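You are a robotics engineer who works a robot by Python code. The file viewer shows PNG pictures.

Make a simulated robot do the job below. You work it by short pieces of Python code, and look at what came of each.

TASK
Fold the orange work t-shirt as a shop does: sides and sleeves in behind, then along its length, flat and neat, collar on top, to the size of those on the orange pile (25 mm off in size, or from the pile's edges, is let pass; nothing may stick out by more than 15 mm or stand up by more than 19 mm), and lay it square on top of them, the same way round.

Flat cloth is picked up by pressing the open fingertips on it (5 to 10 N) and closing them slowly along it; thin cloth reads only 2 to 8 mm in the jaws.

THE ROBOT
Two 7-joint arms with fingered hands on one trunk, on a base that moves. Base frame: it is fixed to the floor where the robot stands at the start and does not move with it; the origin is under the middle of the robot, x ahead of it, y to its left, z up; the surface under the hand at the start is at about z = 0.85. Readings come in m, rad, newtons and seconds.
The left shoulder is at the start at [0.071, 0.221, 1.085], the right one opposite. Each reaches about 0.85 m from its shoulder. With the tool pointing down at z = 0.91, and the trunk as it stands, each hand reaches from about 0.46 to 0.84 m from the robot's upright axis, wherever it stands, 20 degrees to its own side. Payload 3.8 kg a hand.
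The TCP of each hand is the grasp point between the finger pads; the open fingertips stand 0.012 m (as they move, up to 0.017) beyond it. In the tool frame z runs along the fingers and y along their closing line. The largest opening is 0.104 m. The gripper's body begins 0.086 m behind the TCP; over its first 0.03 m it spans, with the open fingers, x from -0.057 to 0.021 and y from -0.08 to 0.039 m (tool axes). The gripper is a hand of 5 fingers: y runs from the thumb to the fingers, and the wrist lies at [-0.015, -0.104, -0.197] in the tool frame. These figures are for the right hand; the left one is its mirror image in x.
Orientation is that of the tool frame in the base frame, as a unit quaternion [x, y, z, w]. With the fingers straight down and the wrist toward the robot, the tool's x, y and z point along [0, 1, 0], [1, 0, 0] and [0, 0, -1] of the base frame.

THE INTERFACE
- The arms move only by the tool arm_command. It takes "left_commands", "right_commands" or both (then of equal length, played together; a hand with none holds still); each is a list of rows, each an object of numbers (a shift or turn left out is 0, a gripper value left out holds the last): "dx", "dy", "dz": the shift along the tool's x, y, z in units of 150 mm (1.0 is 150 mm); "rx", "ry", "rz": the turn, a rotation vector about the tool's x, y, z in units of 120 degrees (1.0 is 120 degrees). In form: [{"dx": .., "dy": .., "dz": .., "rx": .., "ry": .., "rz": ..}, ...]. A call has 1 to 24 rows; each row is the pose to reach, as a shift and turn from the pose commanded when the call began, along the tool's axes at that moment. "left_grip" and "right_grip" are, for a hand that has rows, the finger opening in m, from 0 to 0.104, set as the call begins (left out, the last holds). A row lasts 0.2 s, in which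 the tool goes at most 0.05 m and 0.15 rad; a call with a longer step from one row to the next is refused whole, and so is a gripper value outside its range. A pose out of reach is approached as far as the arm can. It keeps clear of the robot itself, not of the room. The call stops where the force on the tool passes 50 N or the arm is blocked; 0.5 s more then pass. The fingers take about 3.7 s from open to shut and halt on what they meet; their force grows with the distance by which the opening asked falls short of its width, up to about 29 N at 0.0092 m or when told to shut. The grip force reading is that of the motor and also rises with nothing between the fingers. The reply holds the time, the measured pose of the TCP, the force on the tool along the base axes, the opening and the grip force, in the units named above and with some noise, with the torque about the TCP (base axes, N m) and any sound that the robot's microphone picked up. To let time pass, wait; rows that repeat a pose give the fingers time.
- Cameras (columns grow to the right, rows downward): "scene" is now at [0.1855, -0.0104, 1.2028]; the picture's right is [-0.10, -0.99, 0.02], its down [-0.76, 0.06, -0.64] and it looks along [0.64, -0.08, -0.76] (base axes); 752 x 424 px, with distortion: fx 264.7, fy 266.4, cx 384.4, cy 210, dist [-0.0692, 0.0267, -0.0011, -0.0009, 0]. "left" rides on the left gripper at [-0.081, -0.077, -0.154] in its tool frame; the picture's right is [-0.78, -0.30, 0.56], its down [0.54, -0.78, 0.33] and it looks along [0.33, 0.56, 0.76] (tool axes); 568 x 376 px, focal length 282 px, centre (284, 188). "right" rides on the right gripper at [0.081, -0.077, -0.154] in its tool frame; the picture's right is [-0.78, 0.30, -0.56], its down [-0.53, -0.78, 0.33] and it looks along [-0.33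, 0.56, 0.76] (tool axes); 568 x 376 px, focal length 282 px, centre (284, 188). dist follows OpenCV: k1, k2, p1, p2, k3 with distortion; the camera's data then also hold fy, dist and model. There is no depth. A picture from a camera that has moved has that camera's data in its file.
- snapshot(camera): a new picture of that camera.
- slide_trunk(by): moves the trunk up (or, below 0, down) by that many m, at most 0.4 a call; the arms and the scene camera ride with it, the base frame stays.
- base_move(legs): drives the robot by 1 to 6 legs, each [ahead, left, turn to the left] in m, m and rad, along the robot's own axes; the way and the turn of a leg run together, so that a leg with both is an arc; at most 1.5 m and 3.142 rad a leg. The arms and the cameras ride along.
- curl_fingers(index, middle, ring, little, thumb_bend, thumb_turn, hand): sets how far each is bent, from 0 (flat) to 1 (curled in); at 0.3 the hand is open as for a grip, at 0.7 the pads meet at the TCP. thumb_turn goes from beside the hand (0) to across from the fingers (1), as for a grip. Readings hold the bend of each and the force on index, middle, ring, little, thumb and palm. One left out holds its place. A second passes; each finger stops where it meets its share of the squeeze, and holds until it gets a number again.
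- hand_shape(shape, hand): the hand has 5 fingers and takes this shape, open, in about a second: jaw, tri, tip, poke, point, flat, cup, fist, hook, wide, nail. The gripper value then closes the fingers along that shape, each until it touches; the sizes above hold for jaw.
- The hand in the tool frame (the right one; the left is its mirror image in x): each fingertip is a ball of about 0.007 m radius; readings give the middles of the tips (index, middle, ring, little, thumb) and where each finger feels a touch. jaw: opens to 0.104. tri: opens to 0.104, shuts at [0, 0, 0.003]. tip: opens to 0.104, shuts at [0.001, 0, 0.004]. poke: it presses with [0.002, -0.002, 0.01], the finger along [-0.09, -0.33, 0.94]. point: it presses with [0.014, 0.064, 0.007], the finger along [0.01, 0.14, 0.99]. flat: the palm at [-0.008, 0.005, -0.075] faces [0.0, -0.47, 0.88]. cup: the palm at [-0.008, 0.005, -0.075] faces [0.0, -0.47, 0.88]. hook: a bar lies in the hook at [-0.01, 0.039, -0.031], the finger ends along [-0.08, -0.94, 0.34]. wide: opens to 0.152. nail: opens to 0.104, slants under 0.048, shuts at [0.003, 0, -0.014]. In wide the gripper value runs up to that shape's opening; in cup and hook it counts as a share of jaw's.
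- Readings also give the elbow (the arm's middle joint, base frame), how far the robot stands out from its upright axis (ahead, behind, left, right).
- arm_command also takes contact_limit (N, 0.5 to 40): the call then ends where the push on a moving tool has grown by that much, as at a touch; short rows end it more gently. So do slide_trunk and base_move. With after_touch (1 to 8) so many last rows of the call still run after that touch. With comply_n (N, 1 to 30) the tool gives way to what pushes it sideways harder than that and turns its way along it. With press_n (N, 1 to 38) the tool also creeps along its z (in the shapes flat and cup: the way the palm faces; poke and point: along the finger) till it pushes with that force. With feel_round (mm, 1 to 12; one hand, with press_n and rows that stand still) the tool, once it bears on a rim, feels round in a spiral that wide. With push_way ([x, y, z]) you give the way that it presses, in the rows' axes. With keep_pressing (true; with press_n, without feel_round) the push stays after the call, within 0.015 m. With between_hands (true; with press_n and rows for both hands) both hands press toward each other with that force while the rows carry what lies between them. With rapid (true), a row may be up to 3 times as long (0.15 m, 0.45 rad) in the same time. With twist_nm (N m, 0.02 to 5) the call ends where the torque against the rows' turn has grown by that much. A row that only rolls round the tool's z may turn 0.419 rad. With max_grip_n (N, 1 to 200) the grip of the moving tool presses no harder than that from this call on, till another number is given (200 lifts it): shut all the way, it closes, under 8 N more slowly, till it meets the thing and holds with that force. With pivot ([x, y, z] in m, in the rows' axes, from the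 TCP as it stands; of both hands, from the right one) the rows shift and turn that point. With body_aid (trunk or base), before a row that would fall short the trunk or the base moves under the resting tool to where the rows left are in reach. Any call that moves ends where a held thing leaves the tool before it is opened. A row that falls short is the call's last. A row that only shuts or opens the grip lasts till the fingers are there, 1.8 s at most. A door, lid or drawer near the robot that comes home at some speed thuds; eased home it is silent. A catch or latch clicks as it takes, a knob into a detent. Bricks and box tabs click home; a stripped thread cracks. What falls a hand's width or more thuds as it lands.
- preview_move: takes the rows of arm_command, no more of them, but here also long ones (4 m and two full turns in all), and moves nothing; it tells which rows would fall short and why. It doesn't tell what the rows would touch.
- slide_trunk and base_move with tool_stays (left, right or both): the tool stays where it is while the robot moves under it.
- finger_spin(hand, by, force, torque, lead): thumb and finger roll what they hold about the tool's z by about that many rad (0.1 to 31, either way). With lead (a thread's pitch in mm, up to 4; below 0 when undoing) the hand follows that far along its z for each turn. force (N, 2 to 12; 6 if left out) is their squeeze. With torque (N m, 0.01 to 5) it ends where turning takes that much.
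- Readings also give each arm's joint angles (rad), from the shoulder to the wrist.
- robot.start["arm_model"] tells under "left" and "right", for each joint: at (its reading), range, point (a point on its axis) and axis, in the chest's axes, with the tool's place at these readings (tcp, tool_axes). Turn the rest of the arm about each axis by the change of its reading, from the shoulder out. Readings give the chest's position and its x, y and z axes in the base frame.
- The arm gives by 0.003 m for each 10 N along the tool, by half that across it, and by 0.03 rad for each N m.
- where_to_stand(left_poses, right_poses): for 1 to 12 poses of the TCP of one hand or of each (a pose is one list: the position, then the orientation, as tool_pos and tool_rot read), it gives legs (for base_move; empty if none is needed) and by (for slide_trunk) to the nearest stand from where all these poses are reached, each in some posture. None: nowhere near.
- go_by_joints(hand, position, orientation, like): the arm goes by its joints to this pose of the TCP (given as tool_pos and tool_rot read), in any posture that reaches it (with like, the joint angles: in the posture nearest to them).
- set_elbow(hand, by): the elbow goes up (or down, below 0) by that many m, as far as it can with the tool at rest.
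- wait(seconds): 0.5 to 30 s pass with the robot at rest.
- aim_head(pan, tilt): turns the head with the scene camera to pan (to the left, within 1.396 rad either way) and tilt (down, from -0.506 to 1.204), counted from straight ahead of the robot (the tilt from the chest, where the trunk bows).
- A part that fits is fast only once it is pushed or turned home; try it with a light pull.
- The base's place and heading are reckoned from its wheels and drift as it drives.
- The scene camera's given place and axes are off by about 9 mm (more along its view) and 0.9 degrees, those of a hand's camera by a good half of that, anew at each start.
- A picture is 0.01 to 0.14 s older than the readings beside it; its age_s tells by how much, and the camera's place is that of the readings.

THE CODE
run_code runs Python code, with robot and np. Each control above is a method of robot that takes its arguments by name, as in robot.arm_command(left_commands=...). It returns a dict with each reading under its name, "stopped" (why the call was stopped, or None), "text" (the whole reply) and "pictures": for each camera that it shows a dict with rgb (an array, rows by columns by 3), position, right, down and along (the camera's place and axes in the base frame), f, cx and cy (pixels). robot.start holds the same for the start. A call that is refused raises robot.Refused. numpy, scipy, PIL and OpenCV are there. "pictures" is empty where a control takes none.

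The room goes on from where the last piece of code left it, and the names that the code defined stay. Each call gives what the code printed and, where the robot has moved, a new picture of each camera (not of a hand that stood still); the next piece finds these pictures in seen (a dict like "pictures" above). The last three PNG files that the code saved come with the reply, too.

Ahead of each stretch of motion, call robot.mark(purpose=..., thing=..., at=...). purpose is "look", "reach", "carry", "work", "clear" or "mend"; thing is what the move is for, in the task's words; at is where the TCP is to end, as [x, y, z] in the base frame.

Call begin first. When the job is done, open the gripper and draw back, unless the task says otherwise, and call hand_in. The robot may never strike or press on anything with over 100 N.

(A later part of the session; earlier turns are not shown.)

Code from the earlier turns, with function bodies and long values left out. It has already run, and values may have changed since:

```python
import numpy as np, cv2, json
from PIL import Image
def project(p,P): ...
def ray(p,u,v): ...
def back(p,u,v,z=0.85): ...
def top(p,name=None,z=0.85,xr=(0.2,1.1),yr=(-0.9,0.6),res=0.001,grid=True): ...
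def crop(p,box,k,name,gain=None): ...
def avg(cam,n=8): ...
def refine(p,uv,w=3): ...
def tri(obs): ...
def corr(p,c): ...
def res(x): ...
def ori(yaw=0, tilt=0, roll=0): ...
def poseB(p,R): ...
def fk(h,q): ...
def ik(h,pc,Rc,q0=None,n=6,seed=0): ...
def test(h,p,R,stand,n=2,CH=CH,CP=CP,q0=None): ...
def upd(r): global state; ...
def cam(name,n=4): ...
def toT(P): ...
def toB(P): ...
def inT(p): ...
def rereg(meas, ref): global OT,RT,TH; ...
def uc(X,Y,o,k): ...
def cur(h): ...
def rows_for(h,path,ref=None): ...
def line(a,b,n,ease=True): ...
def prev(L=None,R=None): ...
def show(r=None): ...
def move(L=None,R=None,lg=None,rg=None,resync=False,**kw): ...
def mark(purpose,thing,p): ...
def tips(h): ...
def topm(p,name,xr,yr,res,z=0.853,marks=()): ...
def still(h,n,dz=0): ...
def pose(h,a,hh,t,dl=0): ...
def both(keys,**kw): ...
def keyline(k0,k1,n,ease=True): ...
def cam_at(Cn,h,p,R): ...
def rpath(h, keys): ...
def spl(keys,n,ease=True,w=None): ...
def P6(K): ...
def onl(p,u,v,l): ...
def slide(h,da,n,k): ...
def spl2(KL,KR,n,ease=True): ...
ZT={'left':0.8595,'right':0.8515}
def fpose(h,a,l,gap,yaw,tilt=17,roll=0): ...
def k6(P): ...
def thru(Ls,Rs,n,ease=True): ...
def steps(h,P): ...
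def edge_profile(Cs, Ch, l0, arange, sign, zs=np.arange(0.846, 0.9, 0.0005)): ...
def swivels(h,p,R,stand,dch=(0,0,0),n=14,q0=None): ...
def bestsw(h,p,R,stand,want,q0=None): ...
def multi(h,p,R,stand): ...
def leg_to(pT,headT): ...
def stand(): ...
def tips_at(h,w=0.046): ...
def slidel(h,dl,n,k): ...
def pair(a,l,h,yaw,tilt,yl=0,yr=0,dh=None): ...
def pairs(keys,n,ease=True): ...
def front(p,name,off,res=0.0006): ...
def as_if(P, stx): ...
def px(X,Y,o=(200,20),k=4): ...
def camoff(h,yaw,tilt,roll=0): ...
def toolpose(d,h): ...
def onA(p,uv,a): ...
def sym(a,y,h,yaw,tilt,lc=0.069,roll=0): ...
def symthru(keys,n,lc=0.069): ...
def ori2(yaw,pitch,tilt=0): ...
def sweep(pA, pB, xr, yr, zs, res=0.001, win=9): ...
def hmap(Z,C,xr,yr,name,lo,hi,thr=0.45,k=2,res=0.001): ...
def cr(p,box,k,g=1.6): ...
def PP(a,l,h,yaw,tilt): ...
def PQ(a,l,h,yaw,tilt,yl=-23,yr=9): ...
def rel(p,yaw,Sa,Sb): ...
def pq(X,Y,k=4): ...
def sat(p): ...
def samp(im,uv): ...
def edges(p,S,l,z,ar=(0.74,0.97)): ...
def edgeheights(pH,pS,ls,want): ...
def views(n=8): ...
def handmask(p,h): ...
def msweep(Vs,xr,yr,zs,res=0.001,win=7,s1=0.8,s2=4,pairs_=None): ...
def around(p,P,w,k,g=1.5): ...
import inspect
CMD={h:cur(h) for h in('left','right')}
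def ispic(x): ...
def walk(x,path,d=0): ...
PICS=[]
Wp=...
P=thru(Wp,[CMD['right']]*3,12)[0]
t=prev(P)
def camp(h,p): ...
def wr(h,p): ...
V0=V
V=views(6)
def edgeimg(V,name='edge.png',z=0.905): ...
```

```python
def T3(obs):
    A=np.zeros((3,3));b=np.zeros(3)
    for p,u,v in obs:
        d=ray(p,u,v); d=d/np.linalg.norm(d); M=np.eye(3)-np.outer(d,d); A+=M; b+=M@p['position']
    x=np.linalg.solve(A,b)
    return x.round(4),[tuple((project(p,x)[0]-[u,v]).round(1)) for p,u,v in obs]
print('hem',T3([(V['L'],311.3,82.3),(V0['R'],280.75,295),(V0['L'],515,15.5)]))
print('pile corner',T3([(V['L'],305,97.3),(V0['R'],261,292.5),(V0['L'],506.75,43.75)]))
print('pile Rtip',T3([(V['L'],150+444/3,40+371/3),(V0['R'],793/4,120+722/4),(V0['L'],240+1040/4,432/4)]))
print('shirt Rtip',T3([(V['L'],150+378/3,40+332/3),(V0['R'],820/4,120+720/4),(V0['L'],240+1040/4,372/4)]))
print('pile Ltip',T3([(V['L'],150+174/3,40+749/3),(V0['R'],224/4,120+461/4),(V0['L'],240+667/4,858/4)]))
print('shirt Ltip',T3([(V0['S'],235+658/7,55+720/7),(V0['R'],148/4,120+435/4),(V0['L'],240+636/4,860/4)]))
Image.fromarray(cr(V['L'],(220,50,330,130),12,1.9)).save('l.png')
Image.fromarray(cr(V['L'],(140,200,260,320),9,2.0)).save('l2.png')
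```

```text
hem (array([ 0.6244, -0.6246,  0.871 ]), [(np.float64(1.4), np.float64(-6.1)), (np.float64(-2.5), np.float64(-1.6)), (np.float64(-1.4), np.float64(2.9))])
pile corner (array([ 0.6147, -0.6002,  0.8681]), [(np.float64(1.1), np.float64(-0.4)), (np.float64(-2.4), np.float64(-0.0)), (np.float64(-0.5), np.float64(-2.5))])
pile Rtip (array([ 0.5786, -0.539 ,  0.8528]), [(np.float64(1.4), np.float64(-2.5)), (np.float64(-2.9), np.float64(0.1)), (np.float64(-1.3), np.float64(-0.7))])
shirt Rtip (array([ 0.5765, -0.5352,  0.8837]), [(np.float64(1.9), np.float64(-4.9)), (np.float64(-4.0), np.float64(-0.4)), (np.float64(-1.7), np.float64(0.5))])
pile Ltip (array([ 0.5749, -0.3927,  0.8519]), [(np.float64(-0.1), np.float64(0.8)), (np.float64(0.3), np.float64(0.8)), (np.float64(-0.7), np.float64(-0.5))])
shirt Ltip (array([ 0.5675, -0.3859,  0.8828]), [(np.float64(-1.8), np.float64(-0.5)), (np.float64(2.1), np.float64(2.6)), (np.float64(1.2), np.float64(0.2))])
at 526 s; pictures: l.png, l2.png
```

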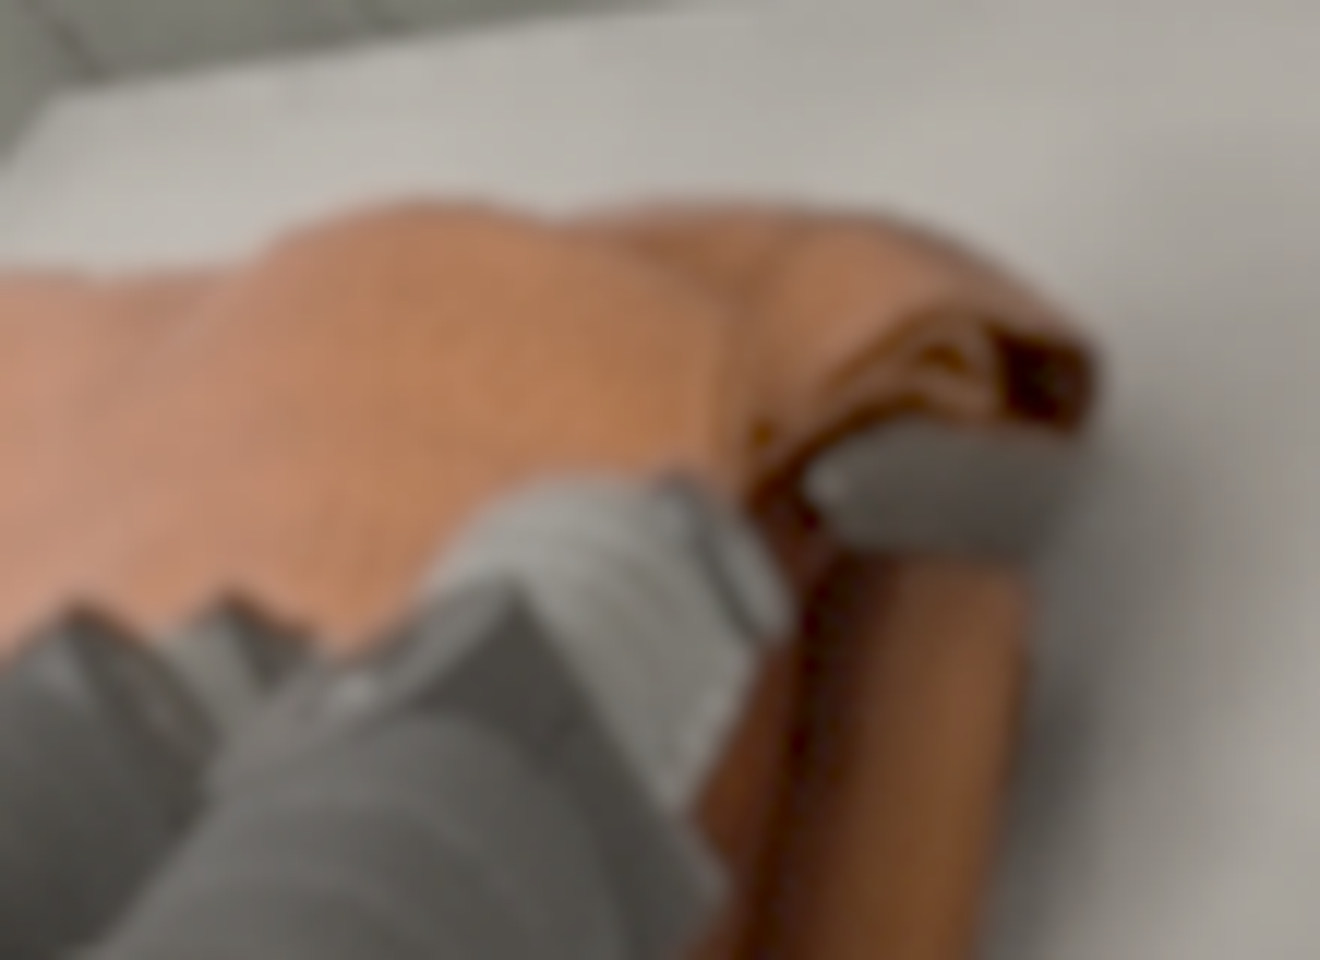

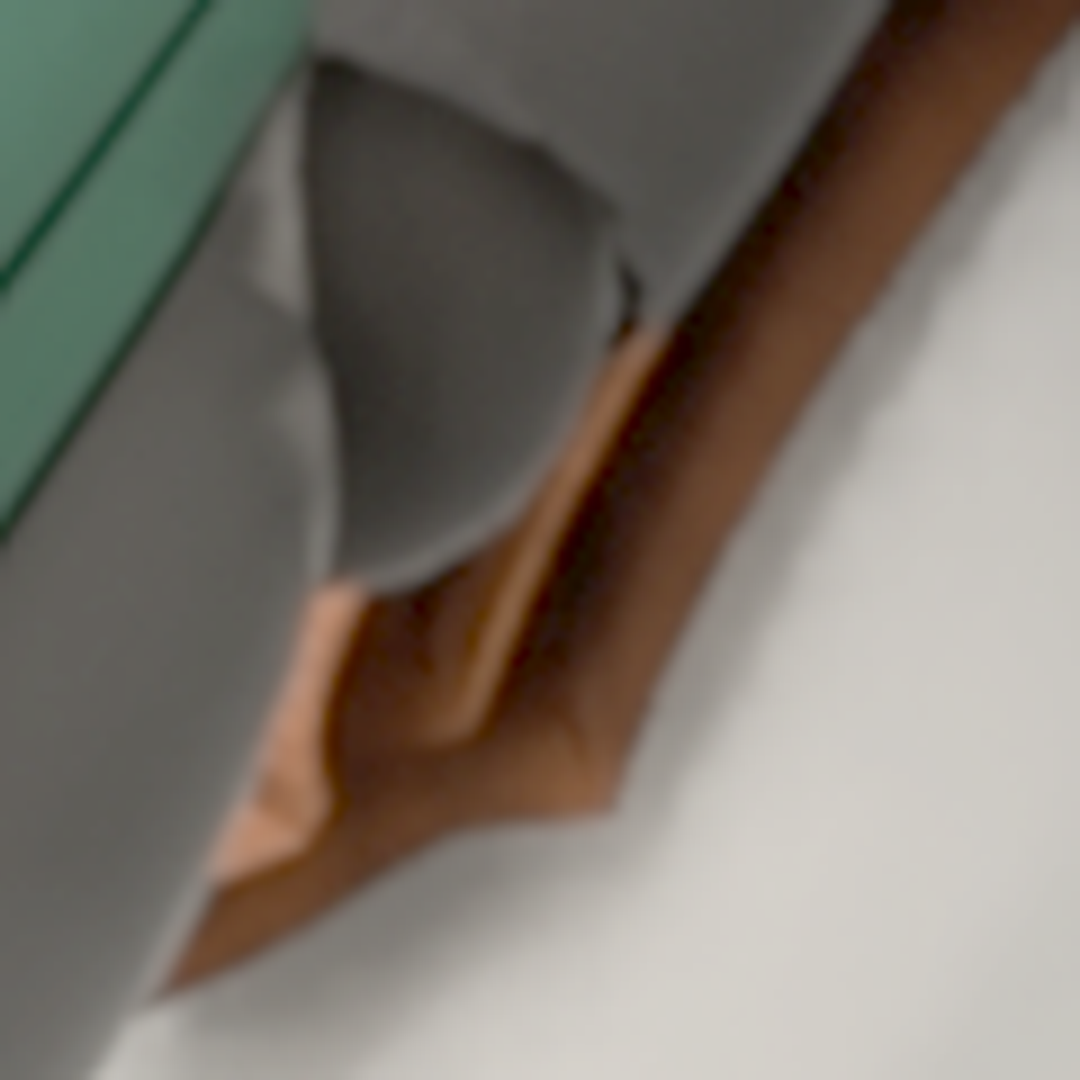

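```python
PD=dict(PICS)
ims=[]
for n in ('P[0]','p1','C_pile2'):
    p=PD[n]; print(n,p['position'].round(3))
    im=top(p,None,0.87,(0.50,1.0),(-0.68,-0.26),0.0007)
    ims.append((255*(im/255.)**(1/1.4)).astype('u1'))
Image.fromarray(np.hstack(ims)).save('t.png')
p=PD['p1']; uv=project(p,np.array([0.74,-0.47,0.87]))[0].astype(int); print(uv)
Image.fromarray(cr(p,(uv[0]-100,uv[1]-60,uv[0]+100,uv[1]+80),7,1.7)).save('c.png')
p=PD['C_pile2']; uv=project(p,np.array([0.74,-0.47,0.87]))[0].astype(int); print(uv)
Image.fromarray(cr(p,(uv[0]-100,max(uv[1]-60,0),uv[0]+100,uv[1]+80),7,1.7)).save('c2.png')
```

```text
P[0] [ 0.175 -0.235  1.203]
p1 [ 0.176 -0.244  1.221]
C_pile2 [ 0.188 -0.173  1.212]
[325 172]
[563 158]
at 526 s; pictures: t.png, c.png, c2.png
```

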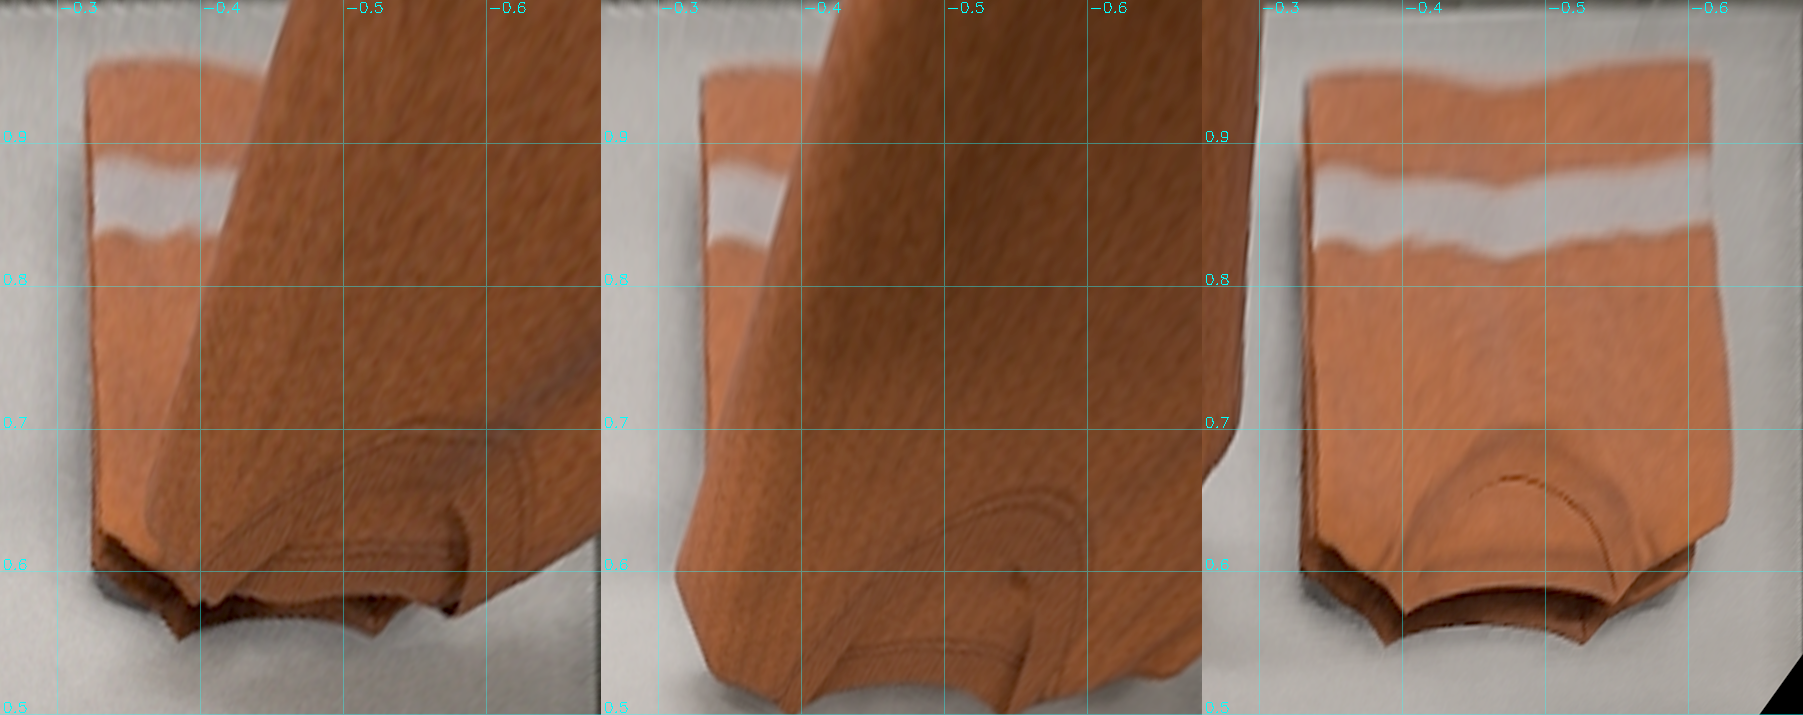

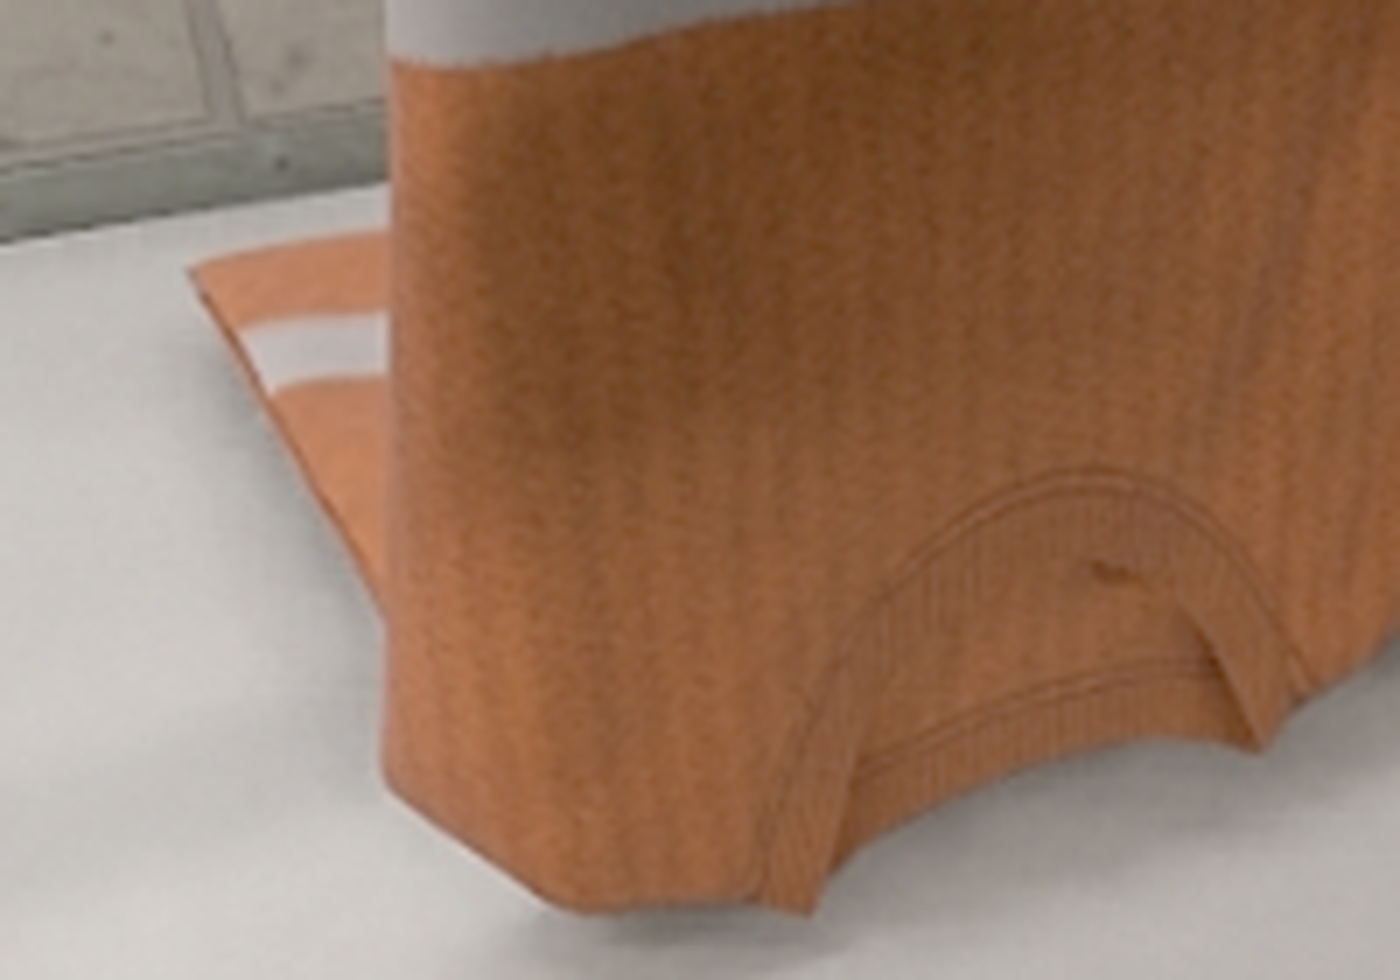

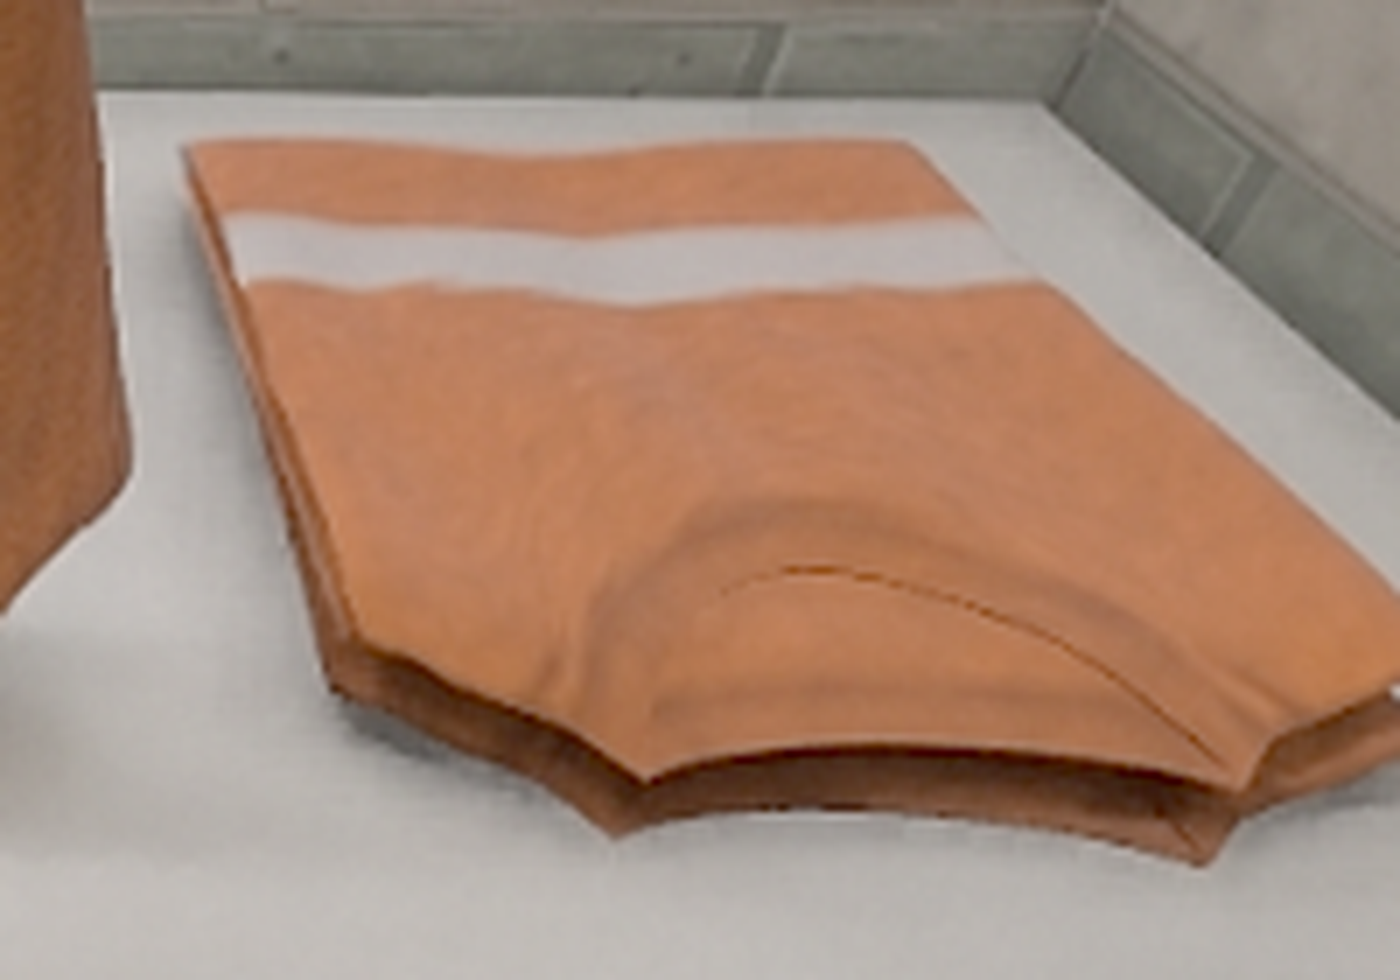

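```python
VA=V
P=[fpose('left',0.597,-0.519,g,-30,13) for g in (0.052,0.044,0.037,0.031,0.026,0.021,0.016,0.012)]
mark('reach','orange work t-shirt',P[-2][0])
r=move(P,contact_limit=2.0,resync=True); show(); print(tips('left').round(4), ZT)
V=views(6); edgeimg(V)
Image.fromarray(cr(V['L'],(150,40,400,300),4,1.7)).save('l.png')
```

```text
t 528.5 stopped stopped in row 6 (left hand): the force on the tool changed by as much as was asked; the commanded pose now lies on the row's line, as far along as the tool got
left [ 0.504  -0.4792  0.8572] ypr [-30.1  13.5   0.2] F [ 0.2 -0.6  1.5] w 0.096 gf 0.2 ff [0.0, 0.0, 0.1, 0.1, 0.0, 0.0] elb [ 0.39 -0.06  1.02] q [ 1.57 -0.01 -1.49  1.44  0.51 -1.28  1.25]
right [ 0.5986 -0.5214  1.0296] ypr [2.3 1.3 0.2] F [0.3 0.1 0.5] w 0.096 gf 0.0 ff [0.0, 0.1, 0.1, 0.0, 0.0, 0.0] elb [ 0.24 -0.58  1.02] q [ 1.46  0.5  -0.53  1.38  0.84 -1.65  0.16]
[[ 0.5741 -0.5335  0.9025]
 [ 0.5959 -0.5202  0.9019]
 [ 0.5971 -0.4965  0.9034]
 [ 0.5873 -0.4642  0.9103]
 [ 0.5213 -0.5371  0.9157]] {'left': 0.8595, 'right': 0.8515}
at 529 s; pictures: scene, left, edge.png, l.png
```

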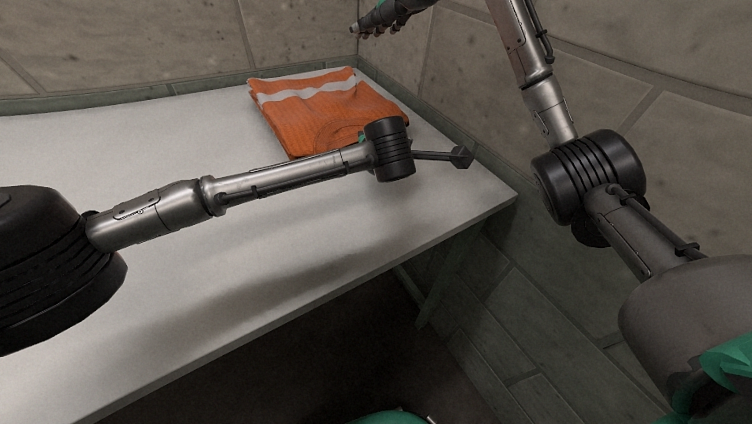

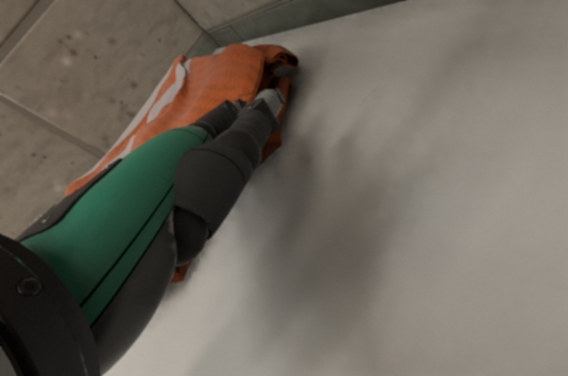

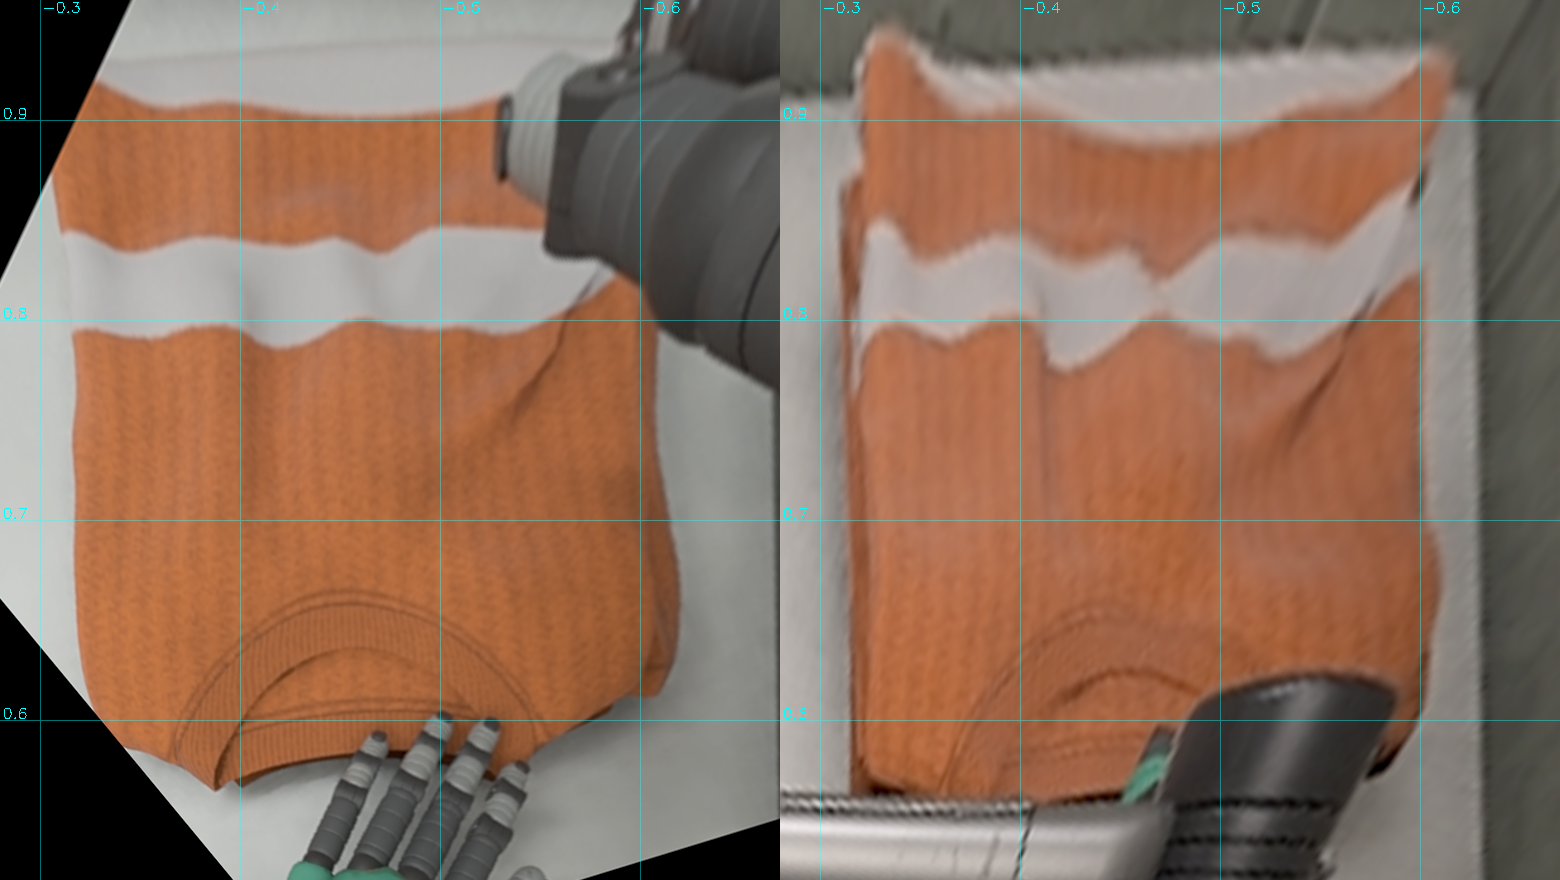

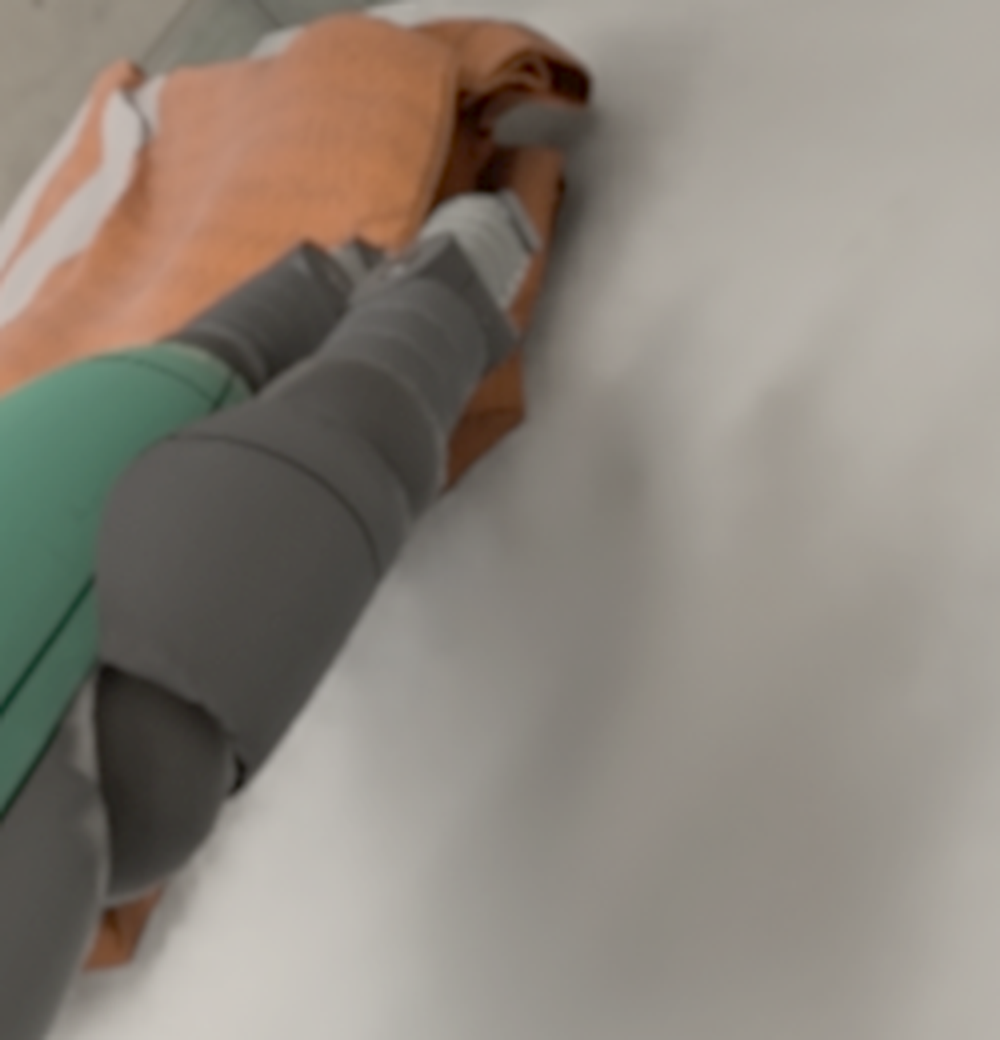

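```python
VB=V
p0,R0_=CMD['left']
P=[(p0+np.array([0,-d,0]),R0_) for d in (0.003,0.0065,0.010,0.013)]
mark('work','orange work t-shirt',P[-1][0])
r=move(P); show(); print(tips('left').round(4))
V=views(6); edgeimg(V)
Image.fromarray(cr(V['L'],(150,20,400,200),5,1.7)).save('l.png')
def flow(p0,p1,pts,z=0.905,w=24,res=0.0005,xr=(0.52,0.96),yr=(-0.67,-0.28)):
    a=cv2.cvtColor(top(p0,None,z,xr,yr,res,False),cv2.COLOR_RGB2GRAY); b=cv2.cvtColor(top(p1,None,z,xr,yr,res,False),cv2.COLOR_RGB2GRAY)
    f=lambda x:cv2.GaussianBlur(x.astype('f4'),(0,0),1.5)-cv2.GaussianBlur(x.astype('f4'),(0,0),8)
    a=f(a);b=f(b);out=[]
    for A,L in pts:
        r_=int((xr[1]-A)/res);c=int((yr[1]-L)/res);s=60
        r0=max(r_-w-s,0);c0=max(c-w-s,0)
        m=cv2.matchTemplate(b[r0:r_+w+s,c0:c+w+s],a[r_-w:r_+w,c-w:c+w],cv2.TM_CCOEFF_NORMED)
        i,j=np.unravel_index(m.argmax(),m.shape)
        out.append((A,L,round(-(r0+i-(r_-w))*res*1000),round(-(c0+j-(c-w))*res*1000),round(float(m.max()),2)))
    return out
PT=[(A,L) for A in (0.63,0.68,0.74,0.80,0.87) for L in (-0.345,-0.40,-0.46,-0.52,-0.575)]
o=flow(VB['R'],V['R'],PT)
for i in range(0,25,5): print([tuple(map(float,x[2:])) for x in o[i:i+5]])
```

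```text
t 529.9 stopped None
left [ 0.5043 -0.4918  0.8569] ypr [-30.   13.4   0.2] F [-0.   0.4  1.8] w 0.096 gf 0.1 ff [0.1, 0.0, 0.0, 0.0, 0.0, 0.0] elb [ 0.38 -0.08  1.02] q [ 1.56 -0.06 -1.49  1.38  0.51 -1.27  1.24]
right [ 0.5988 -0.5212  1.0297] ypr [2.3 1.3 0.2] F [0.3 0.1 0.4] w 0.096 gf 0.1 ff [0.1, 0.0, 0.1, 0.0, 0.1, 0.0] elb [ 0.24 -0.58  1.02] q [ 1.46  0.5  -0.53  1.38  0.84 -1.65  0.16]
[[ 0.5746 -0.546   0.902 ]
 [ 0.597  -0.5313  0.9011]
 [ 0.5975 -0.509   0.9029]
 [ 0.5876 -0.4767  0.9099]
 [ 0.5218 -0.5497  0.9153]]
[(-1.0, -2.0, 0.98), (0.0, -2.0, 0.98), (-2.0, -2.0, 0.77), (-2.0, -4.0, 0.81), (0.0, -3.0, 0.89)]
[(0.0, -1.0, 0.97), (-2.0, -2.0, 0.98), (-1.0, -3.0, 0.88), (-1.0, -1.0, 0.95), (0.0, -1.0, 0.96)]
[(0.0, -1.0, 0.97), (0.0, -1.0, 0.98), (0.0, 0.0, 0.97), (0.0, 0.0, 0.98), (0.0, 0.0, 0.97)]
[(-1.0, -5.0, 0.95), (0.0, 0.0, 0.99), (0.0, 0.0, 0.99), (0.0, 0.0, 1.0), (0.0, 0.0, 0.99)]
[(0.0, 0.0, 0.98), (0.0, 0.0, 0.98), (0.0, 0.0, 0.97), (0.0, 0.0, 1.0), (0.0, 0.0, 0.98)]
at 530 s; pictures: scene, left, edge.png, l.png
```

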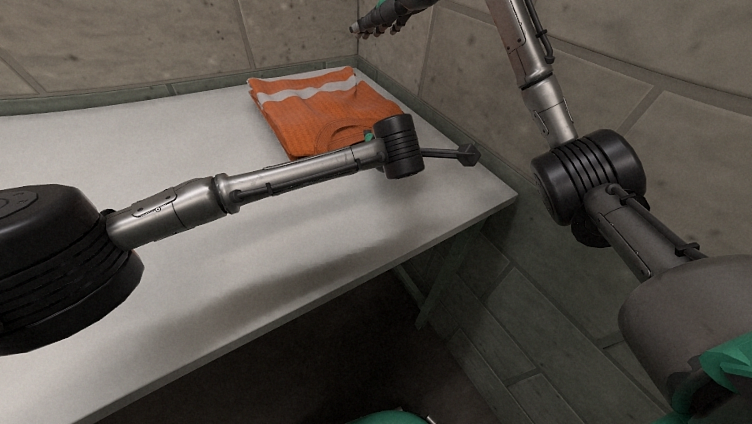

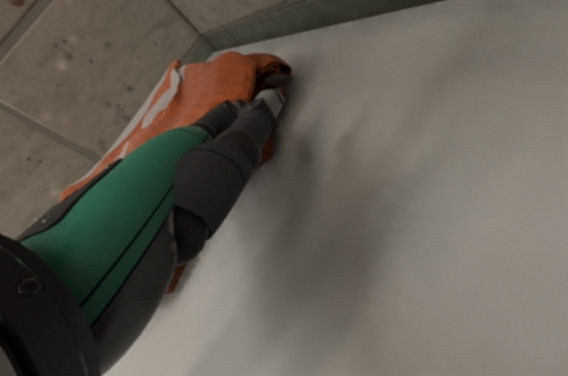

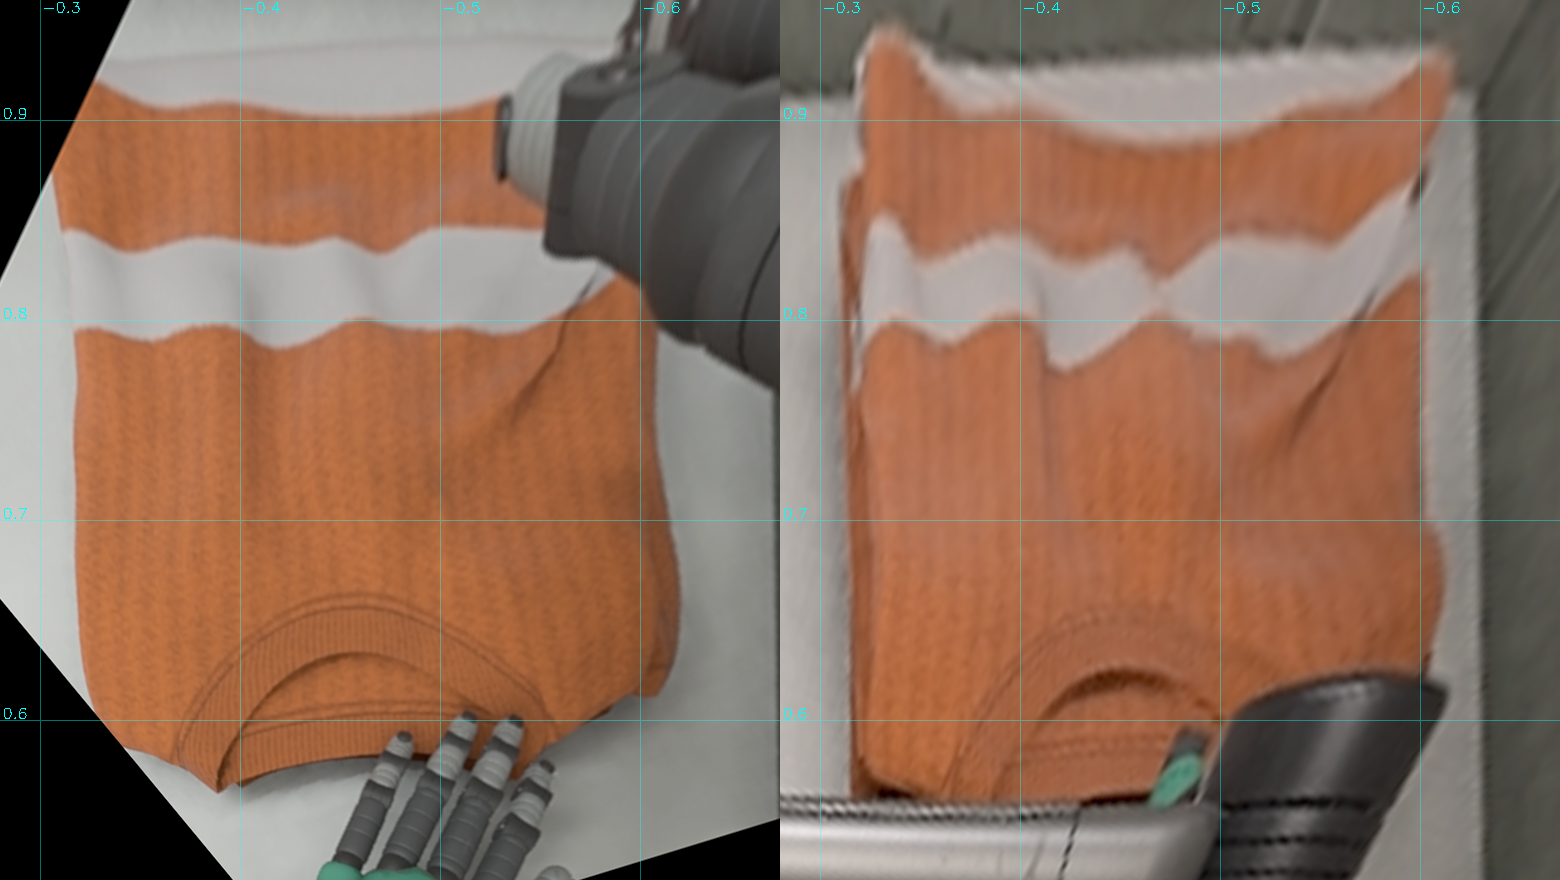

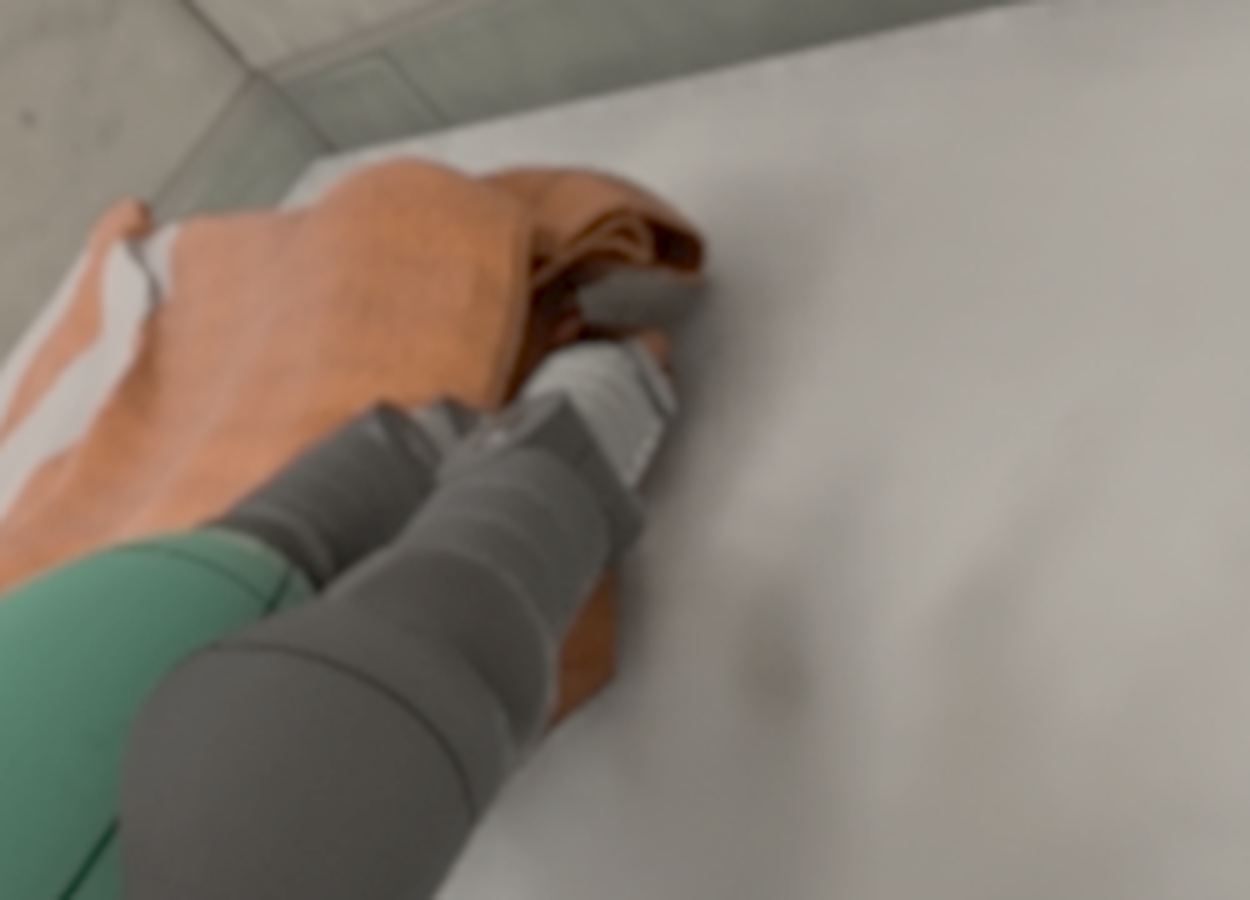

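```python
a=top(VB['R'],None,0.885,(0.55,0.70),(-0.65,-0.35),0.00022); b=top(V['R'],None,0.885,(0.55,0.70),(-0.65,-0.35),0.00022)
f=lambda im:np.clip((im.astype(float)-40)*1.7,0,255).astype('u1')
Image.fromarray(np.vstack([f(a),f(b)])).save('t.png')
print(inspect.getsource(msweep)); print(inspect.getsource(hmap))
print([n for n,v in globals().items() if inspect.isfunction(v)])
```

```text
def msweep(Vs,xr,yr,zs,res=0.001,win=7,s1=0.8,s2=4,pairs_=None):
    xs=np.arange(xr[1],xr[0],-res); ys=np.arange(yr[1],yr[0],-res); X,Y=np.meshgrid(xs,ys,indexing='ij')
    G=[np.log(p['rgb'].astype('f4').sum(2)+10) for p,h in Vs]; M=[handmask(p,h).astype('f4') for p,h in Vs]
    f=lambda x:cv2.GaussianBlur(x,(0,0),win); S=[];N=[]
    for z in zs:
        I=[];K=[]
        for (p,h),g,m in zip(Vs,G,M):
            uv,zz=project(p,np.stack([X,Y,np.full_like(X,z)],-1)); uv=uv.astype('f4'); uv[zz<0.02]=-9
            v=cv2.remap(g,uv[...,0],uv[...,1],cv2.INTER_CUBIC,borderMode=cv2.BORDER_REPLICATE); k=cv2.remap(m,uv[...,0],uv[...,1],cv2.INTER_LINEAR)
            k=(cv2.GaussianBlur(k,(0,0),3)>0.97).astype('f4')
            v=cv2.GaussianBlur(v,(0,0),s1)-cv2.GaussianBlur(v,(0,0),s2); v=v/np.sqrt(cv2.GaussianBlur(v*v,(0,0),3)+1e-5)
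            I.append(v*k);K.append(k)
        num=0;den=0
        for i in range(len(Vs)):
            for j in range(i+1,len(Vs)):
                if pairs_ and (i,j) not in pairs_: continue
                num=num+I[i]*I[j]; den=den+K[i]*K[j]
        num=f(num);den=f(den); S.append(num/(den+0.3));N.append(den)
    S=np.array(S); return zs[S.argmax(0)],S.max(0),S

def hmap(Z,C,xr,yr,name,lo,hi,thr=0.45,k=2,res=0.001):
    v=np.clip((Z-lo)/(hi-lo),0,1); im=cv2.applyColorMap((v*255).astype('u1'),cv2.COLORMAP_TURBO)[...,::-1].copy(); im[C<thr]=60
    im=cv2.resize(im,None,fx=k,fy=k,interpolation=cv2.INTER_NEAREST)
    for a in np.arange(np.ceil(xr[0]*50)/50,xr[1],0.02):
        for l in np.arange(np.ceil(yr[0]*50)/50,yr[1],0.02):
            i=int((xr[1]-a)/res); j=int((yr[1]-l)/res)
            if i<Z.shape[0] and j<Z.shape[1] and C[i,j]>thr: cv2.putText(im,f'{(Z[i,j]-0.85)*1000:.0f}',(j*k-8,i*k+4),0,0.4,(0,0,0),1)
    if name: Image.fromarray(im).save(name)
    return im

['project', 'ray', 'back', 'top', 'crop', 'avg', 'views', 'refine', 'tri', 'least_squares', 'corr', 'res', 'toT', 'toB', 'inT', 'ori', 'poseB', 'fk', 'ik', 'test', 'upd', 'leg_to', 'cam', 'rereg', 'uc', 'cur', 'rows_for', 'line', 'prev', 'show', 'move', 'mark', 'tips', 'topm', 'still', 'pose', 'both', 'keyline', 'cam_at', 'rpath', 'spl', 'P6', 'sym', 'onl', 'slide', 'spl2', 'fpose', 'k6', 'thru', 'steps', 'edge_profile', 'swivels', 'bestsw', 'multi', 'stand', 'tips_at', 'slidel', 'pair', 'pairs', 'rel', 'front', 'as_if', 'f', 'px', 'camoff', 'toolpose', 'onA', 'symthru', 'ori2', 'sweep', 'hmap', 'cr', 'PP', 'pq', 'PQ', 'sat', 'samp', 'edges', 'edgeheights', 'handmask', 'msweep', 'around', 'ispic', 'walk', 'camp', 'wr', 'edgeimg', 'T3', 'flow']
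at 530 s; pictures: t.png
```

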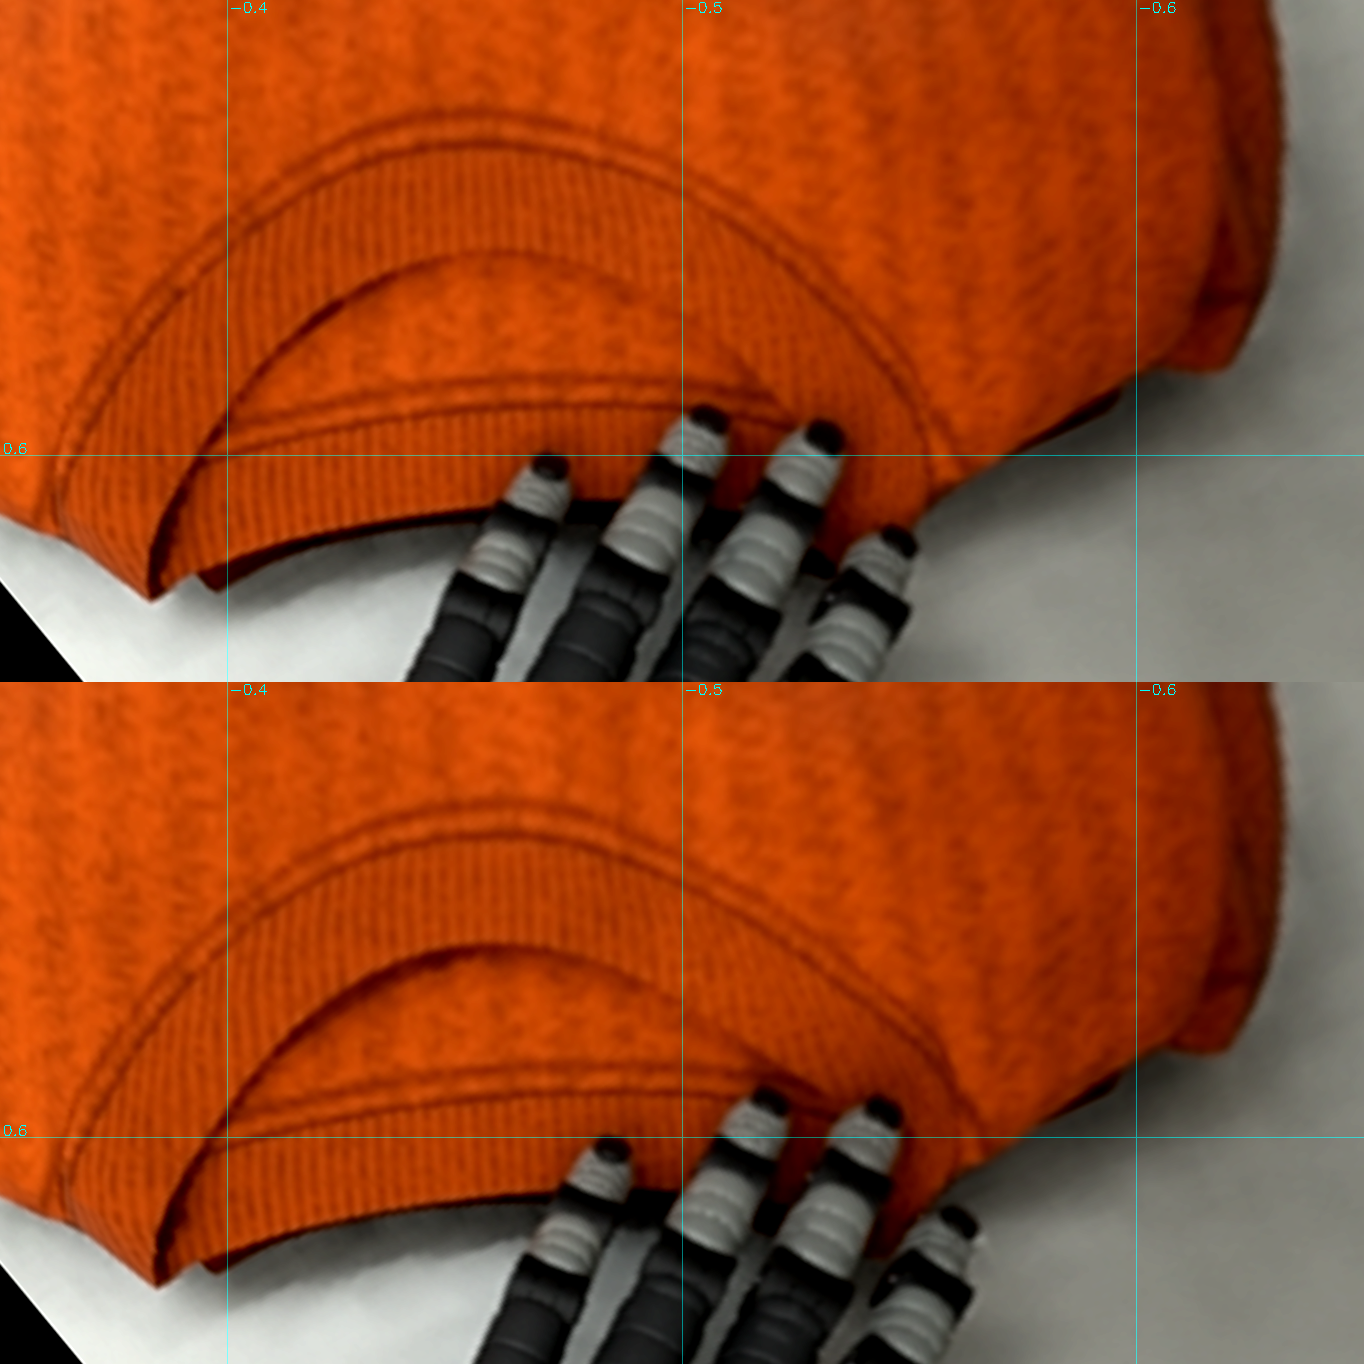

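```python
print(flow(VB['R'],V['R'],[(0.626,-0.46),(0.624,-0.475),(0.622,-0.44)],z=0.89,w=12))
ims=[]
for n in ('C_flat','C_strip','C_peel','C_spread'):
    p=PD[n]
    im=top(p,None,0.855,(0.3,1.05),(-0.5,0.7),0.0016)
    ims.append((255*(im/255.)**(1/1.3)).astype('u1'))
Image.fromarray(np.vstack([np.hstack(ims[:2]),np.hstack(ims[2:])])).save('t.png')
```

```text
[(0.626, -0.46, -2, -2, 0.98), (0.624, -0.475, -1, -2, 0.96), (0.622, -0.44, -2, -2, 0.98)]
at 530 s; pictures: t.png
```

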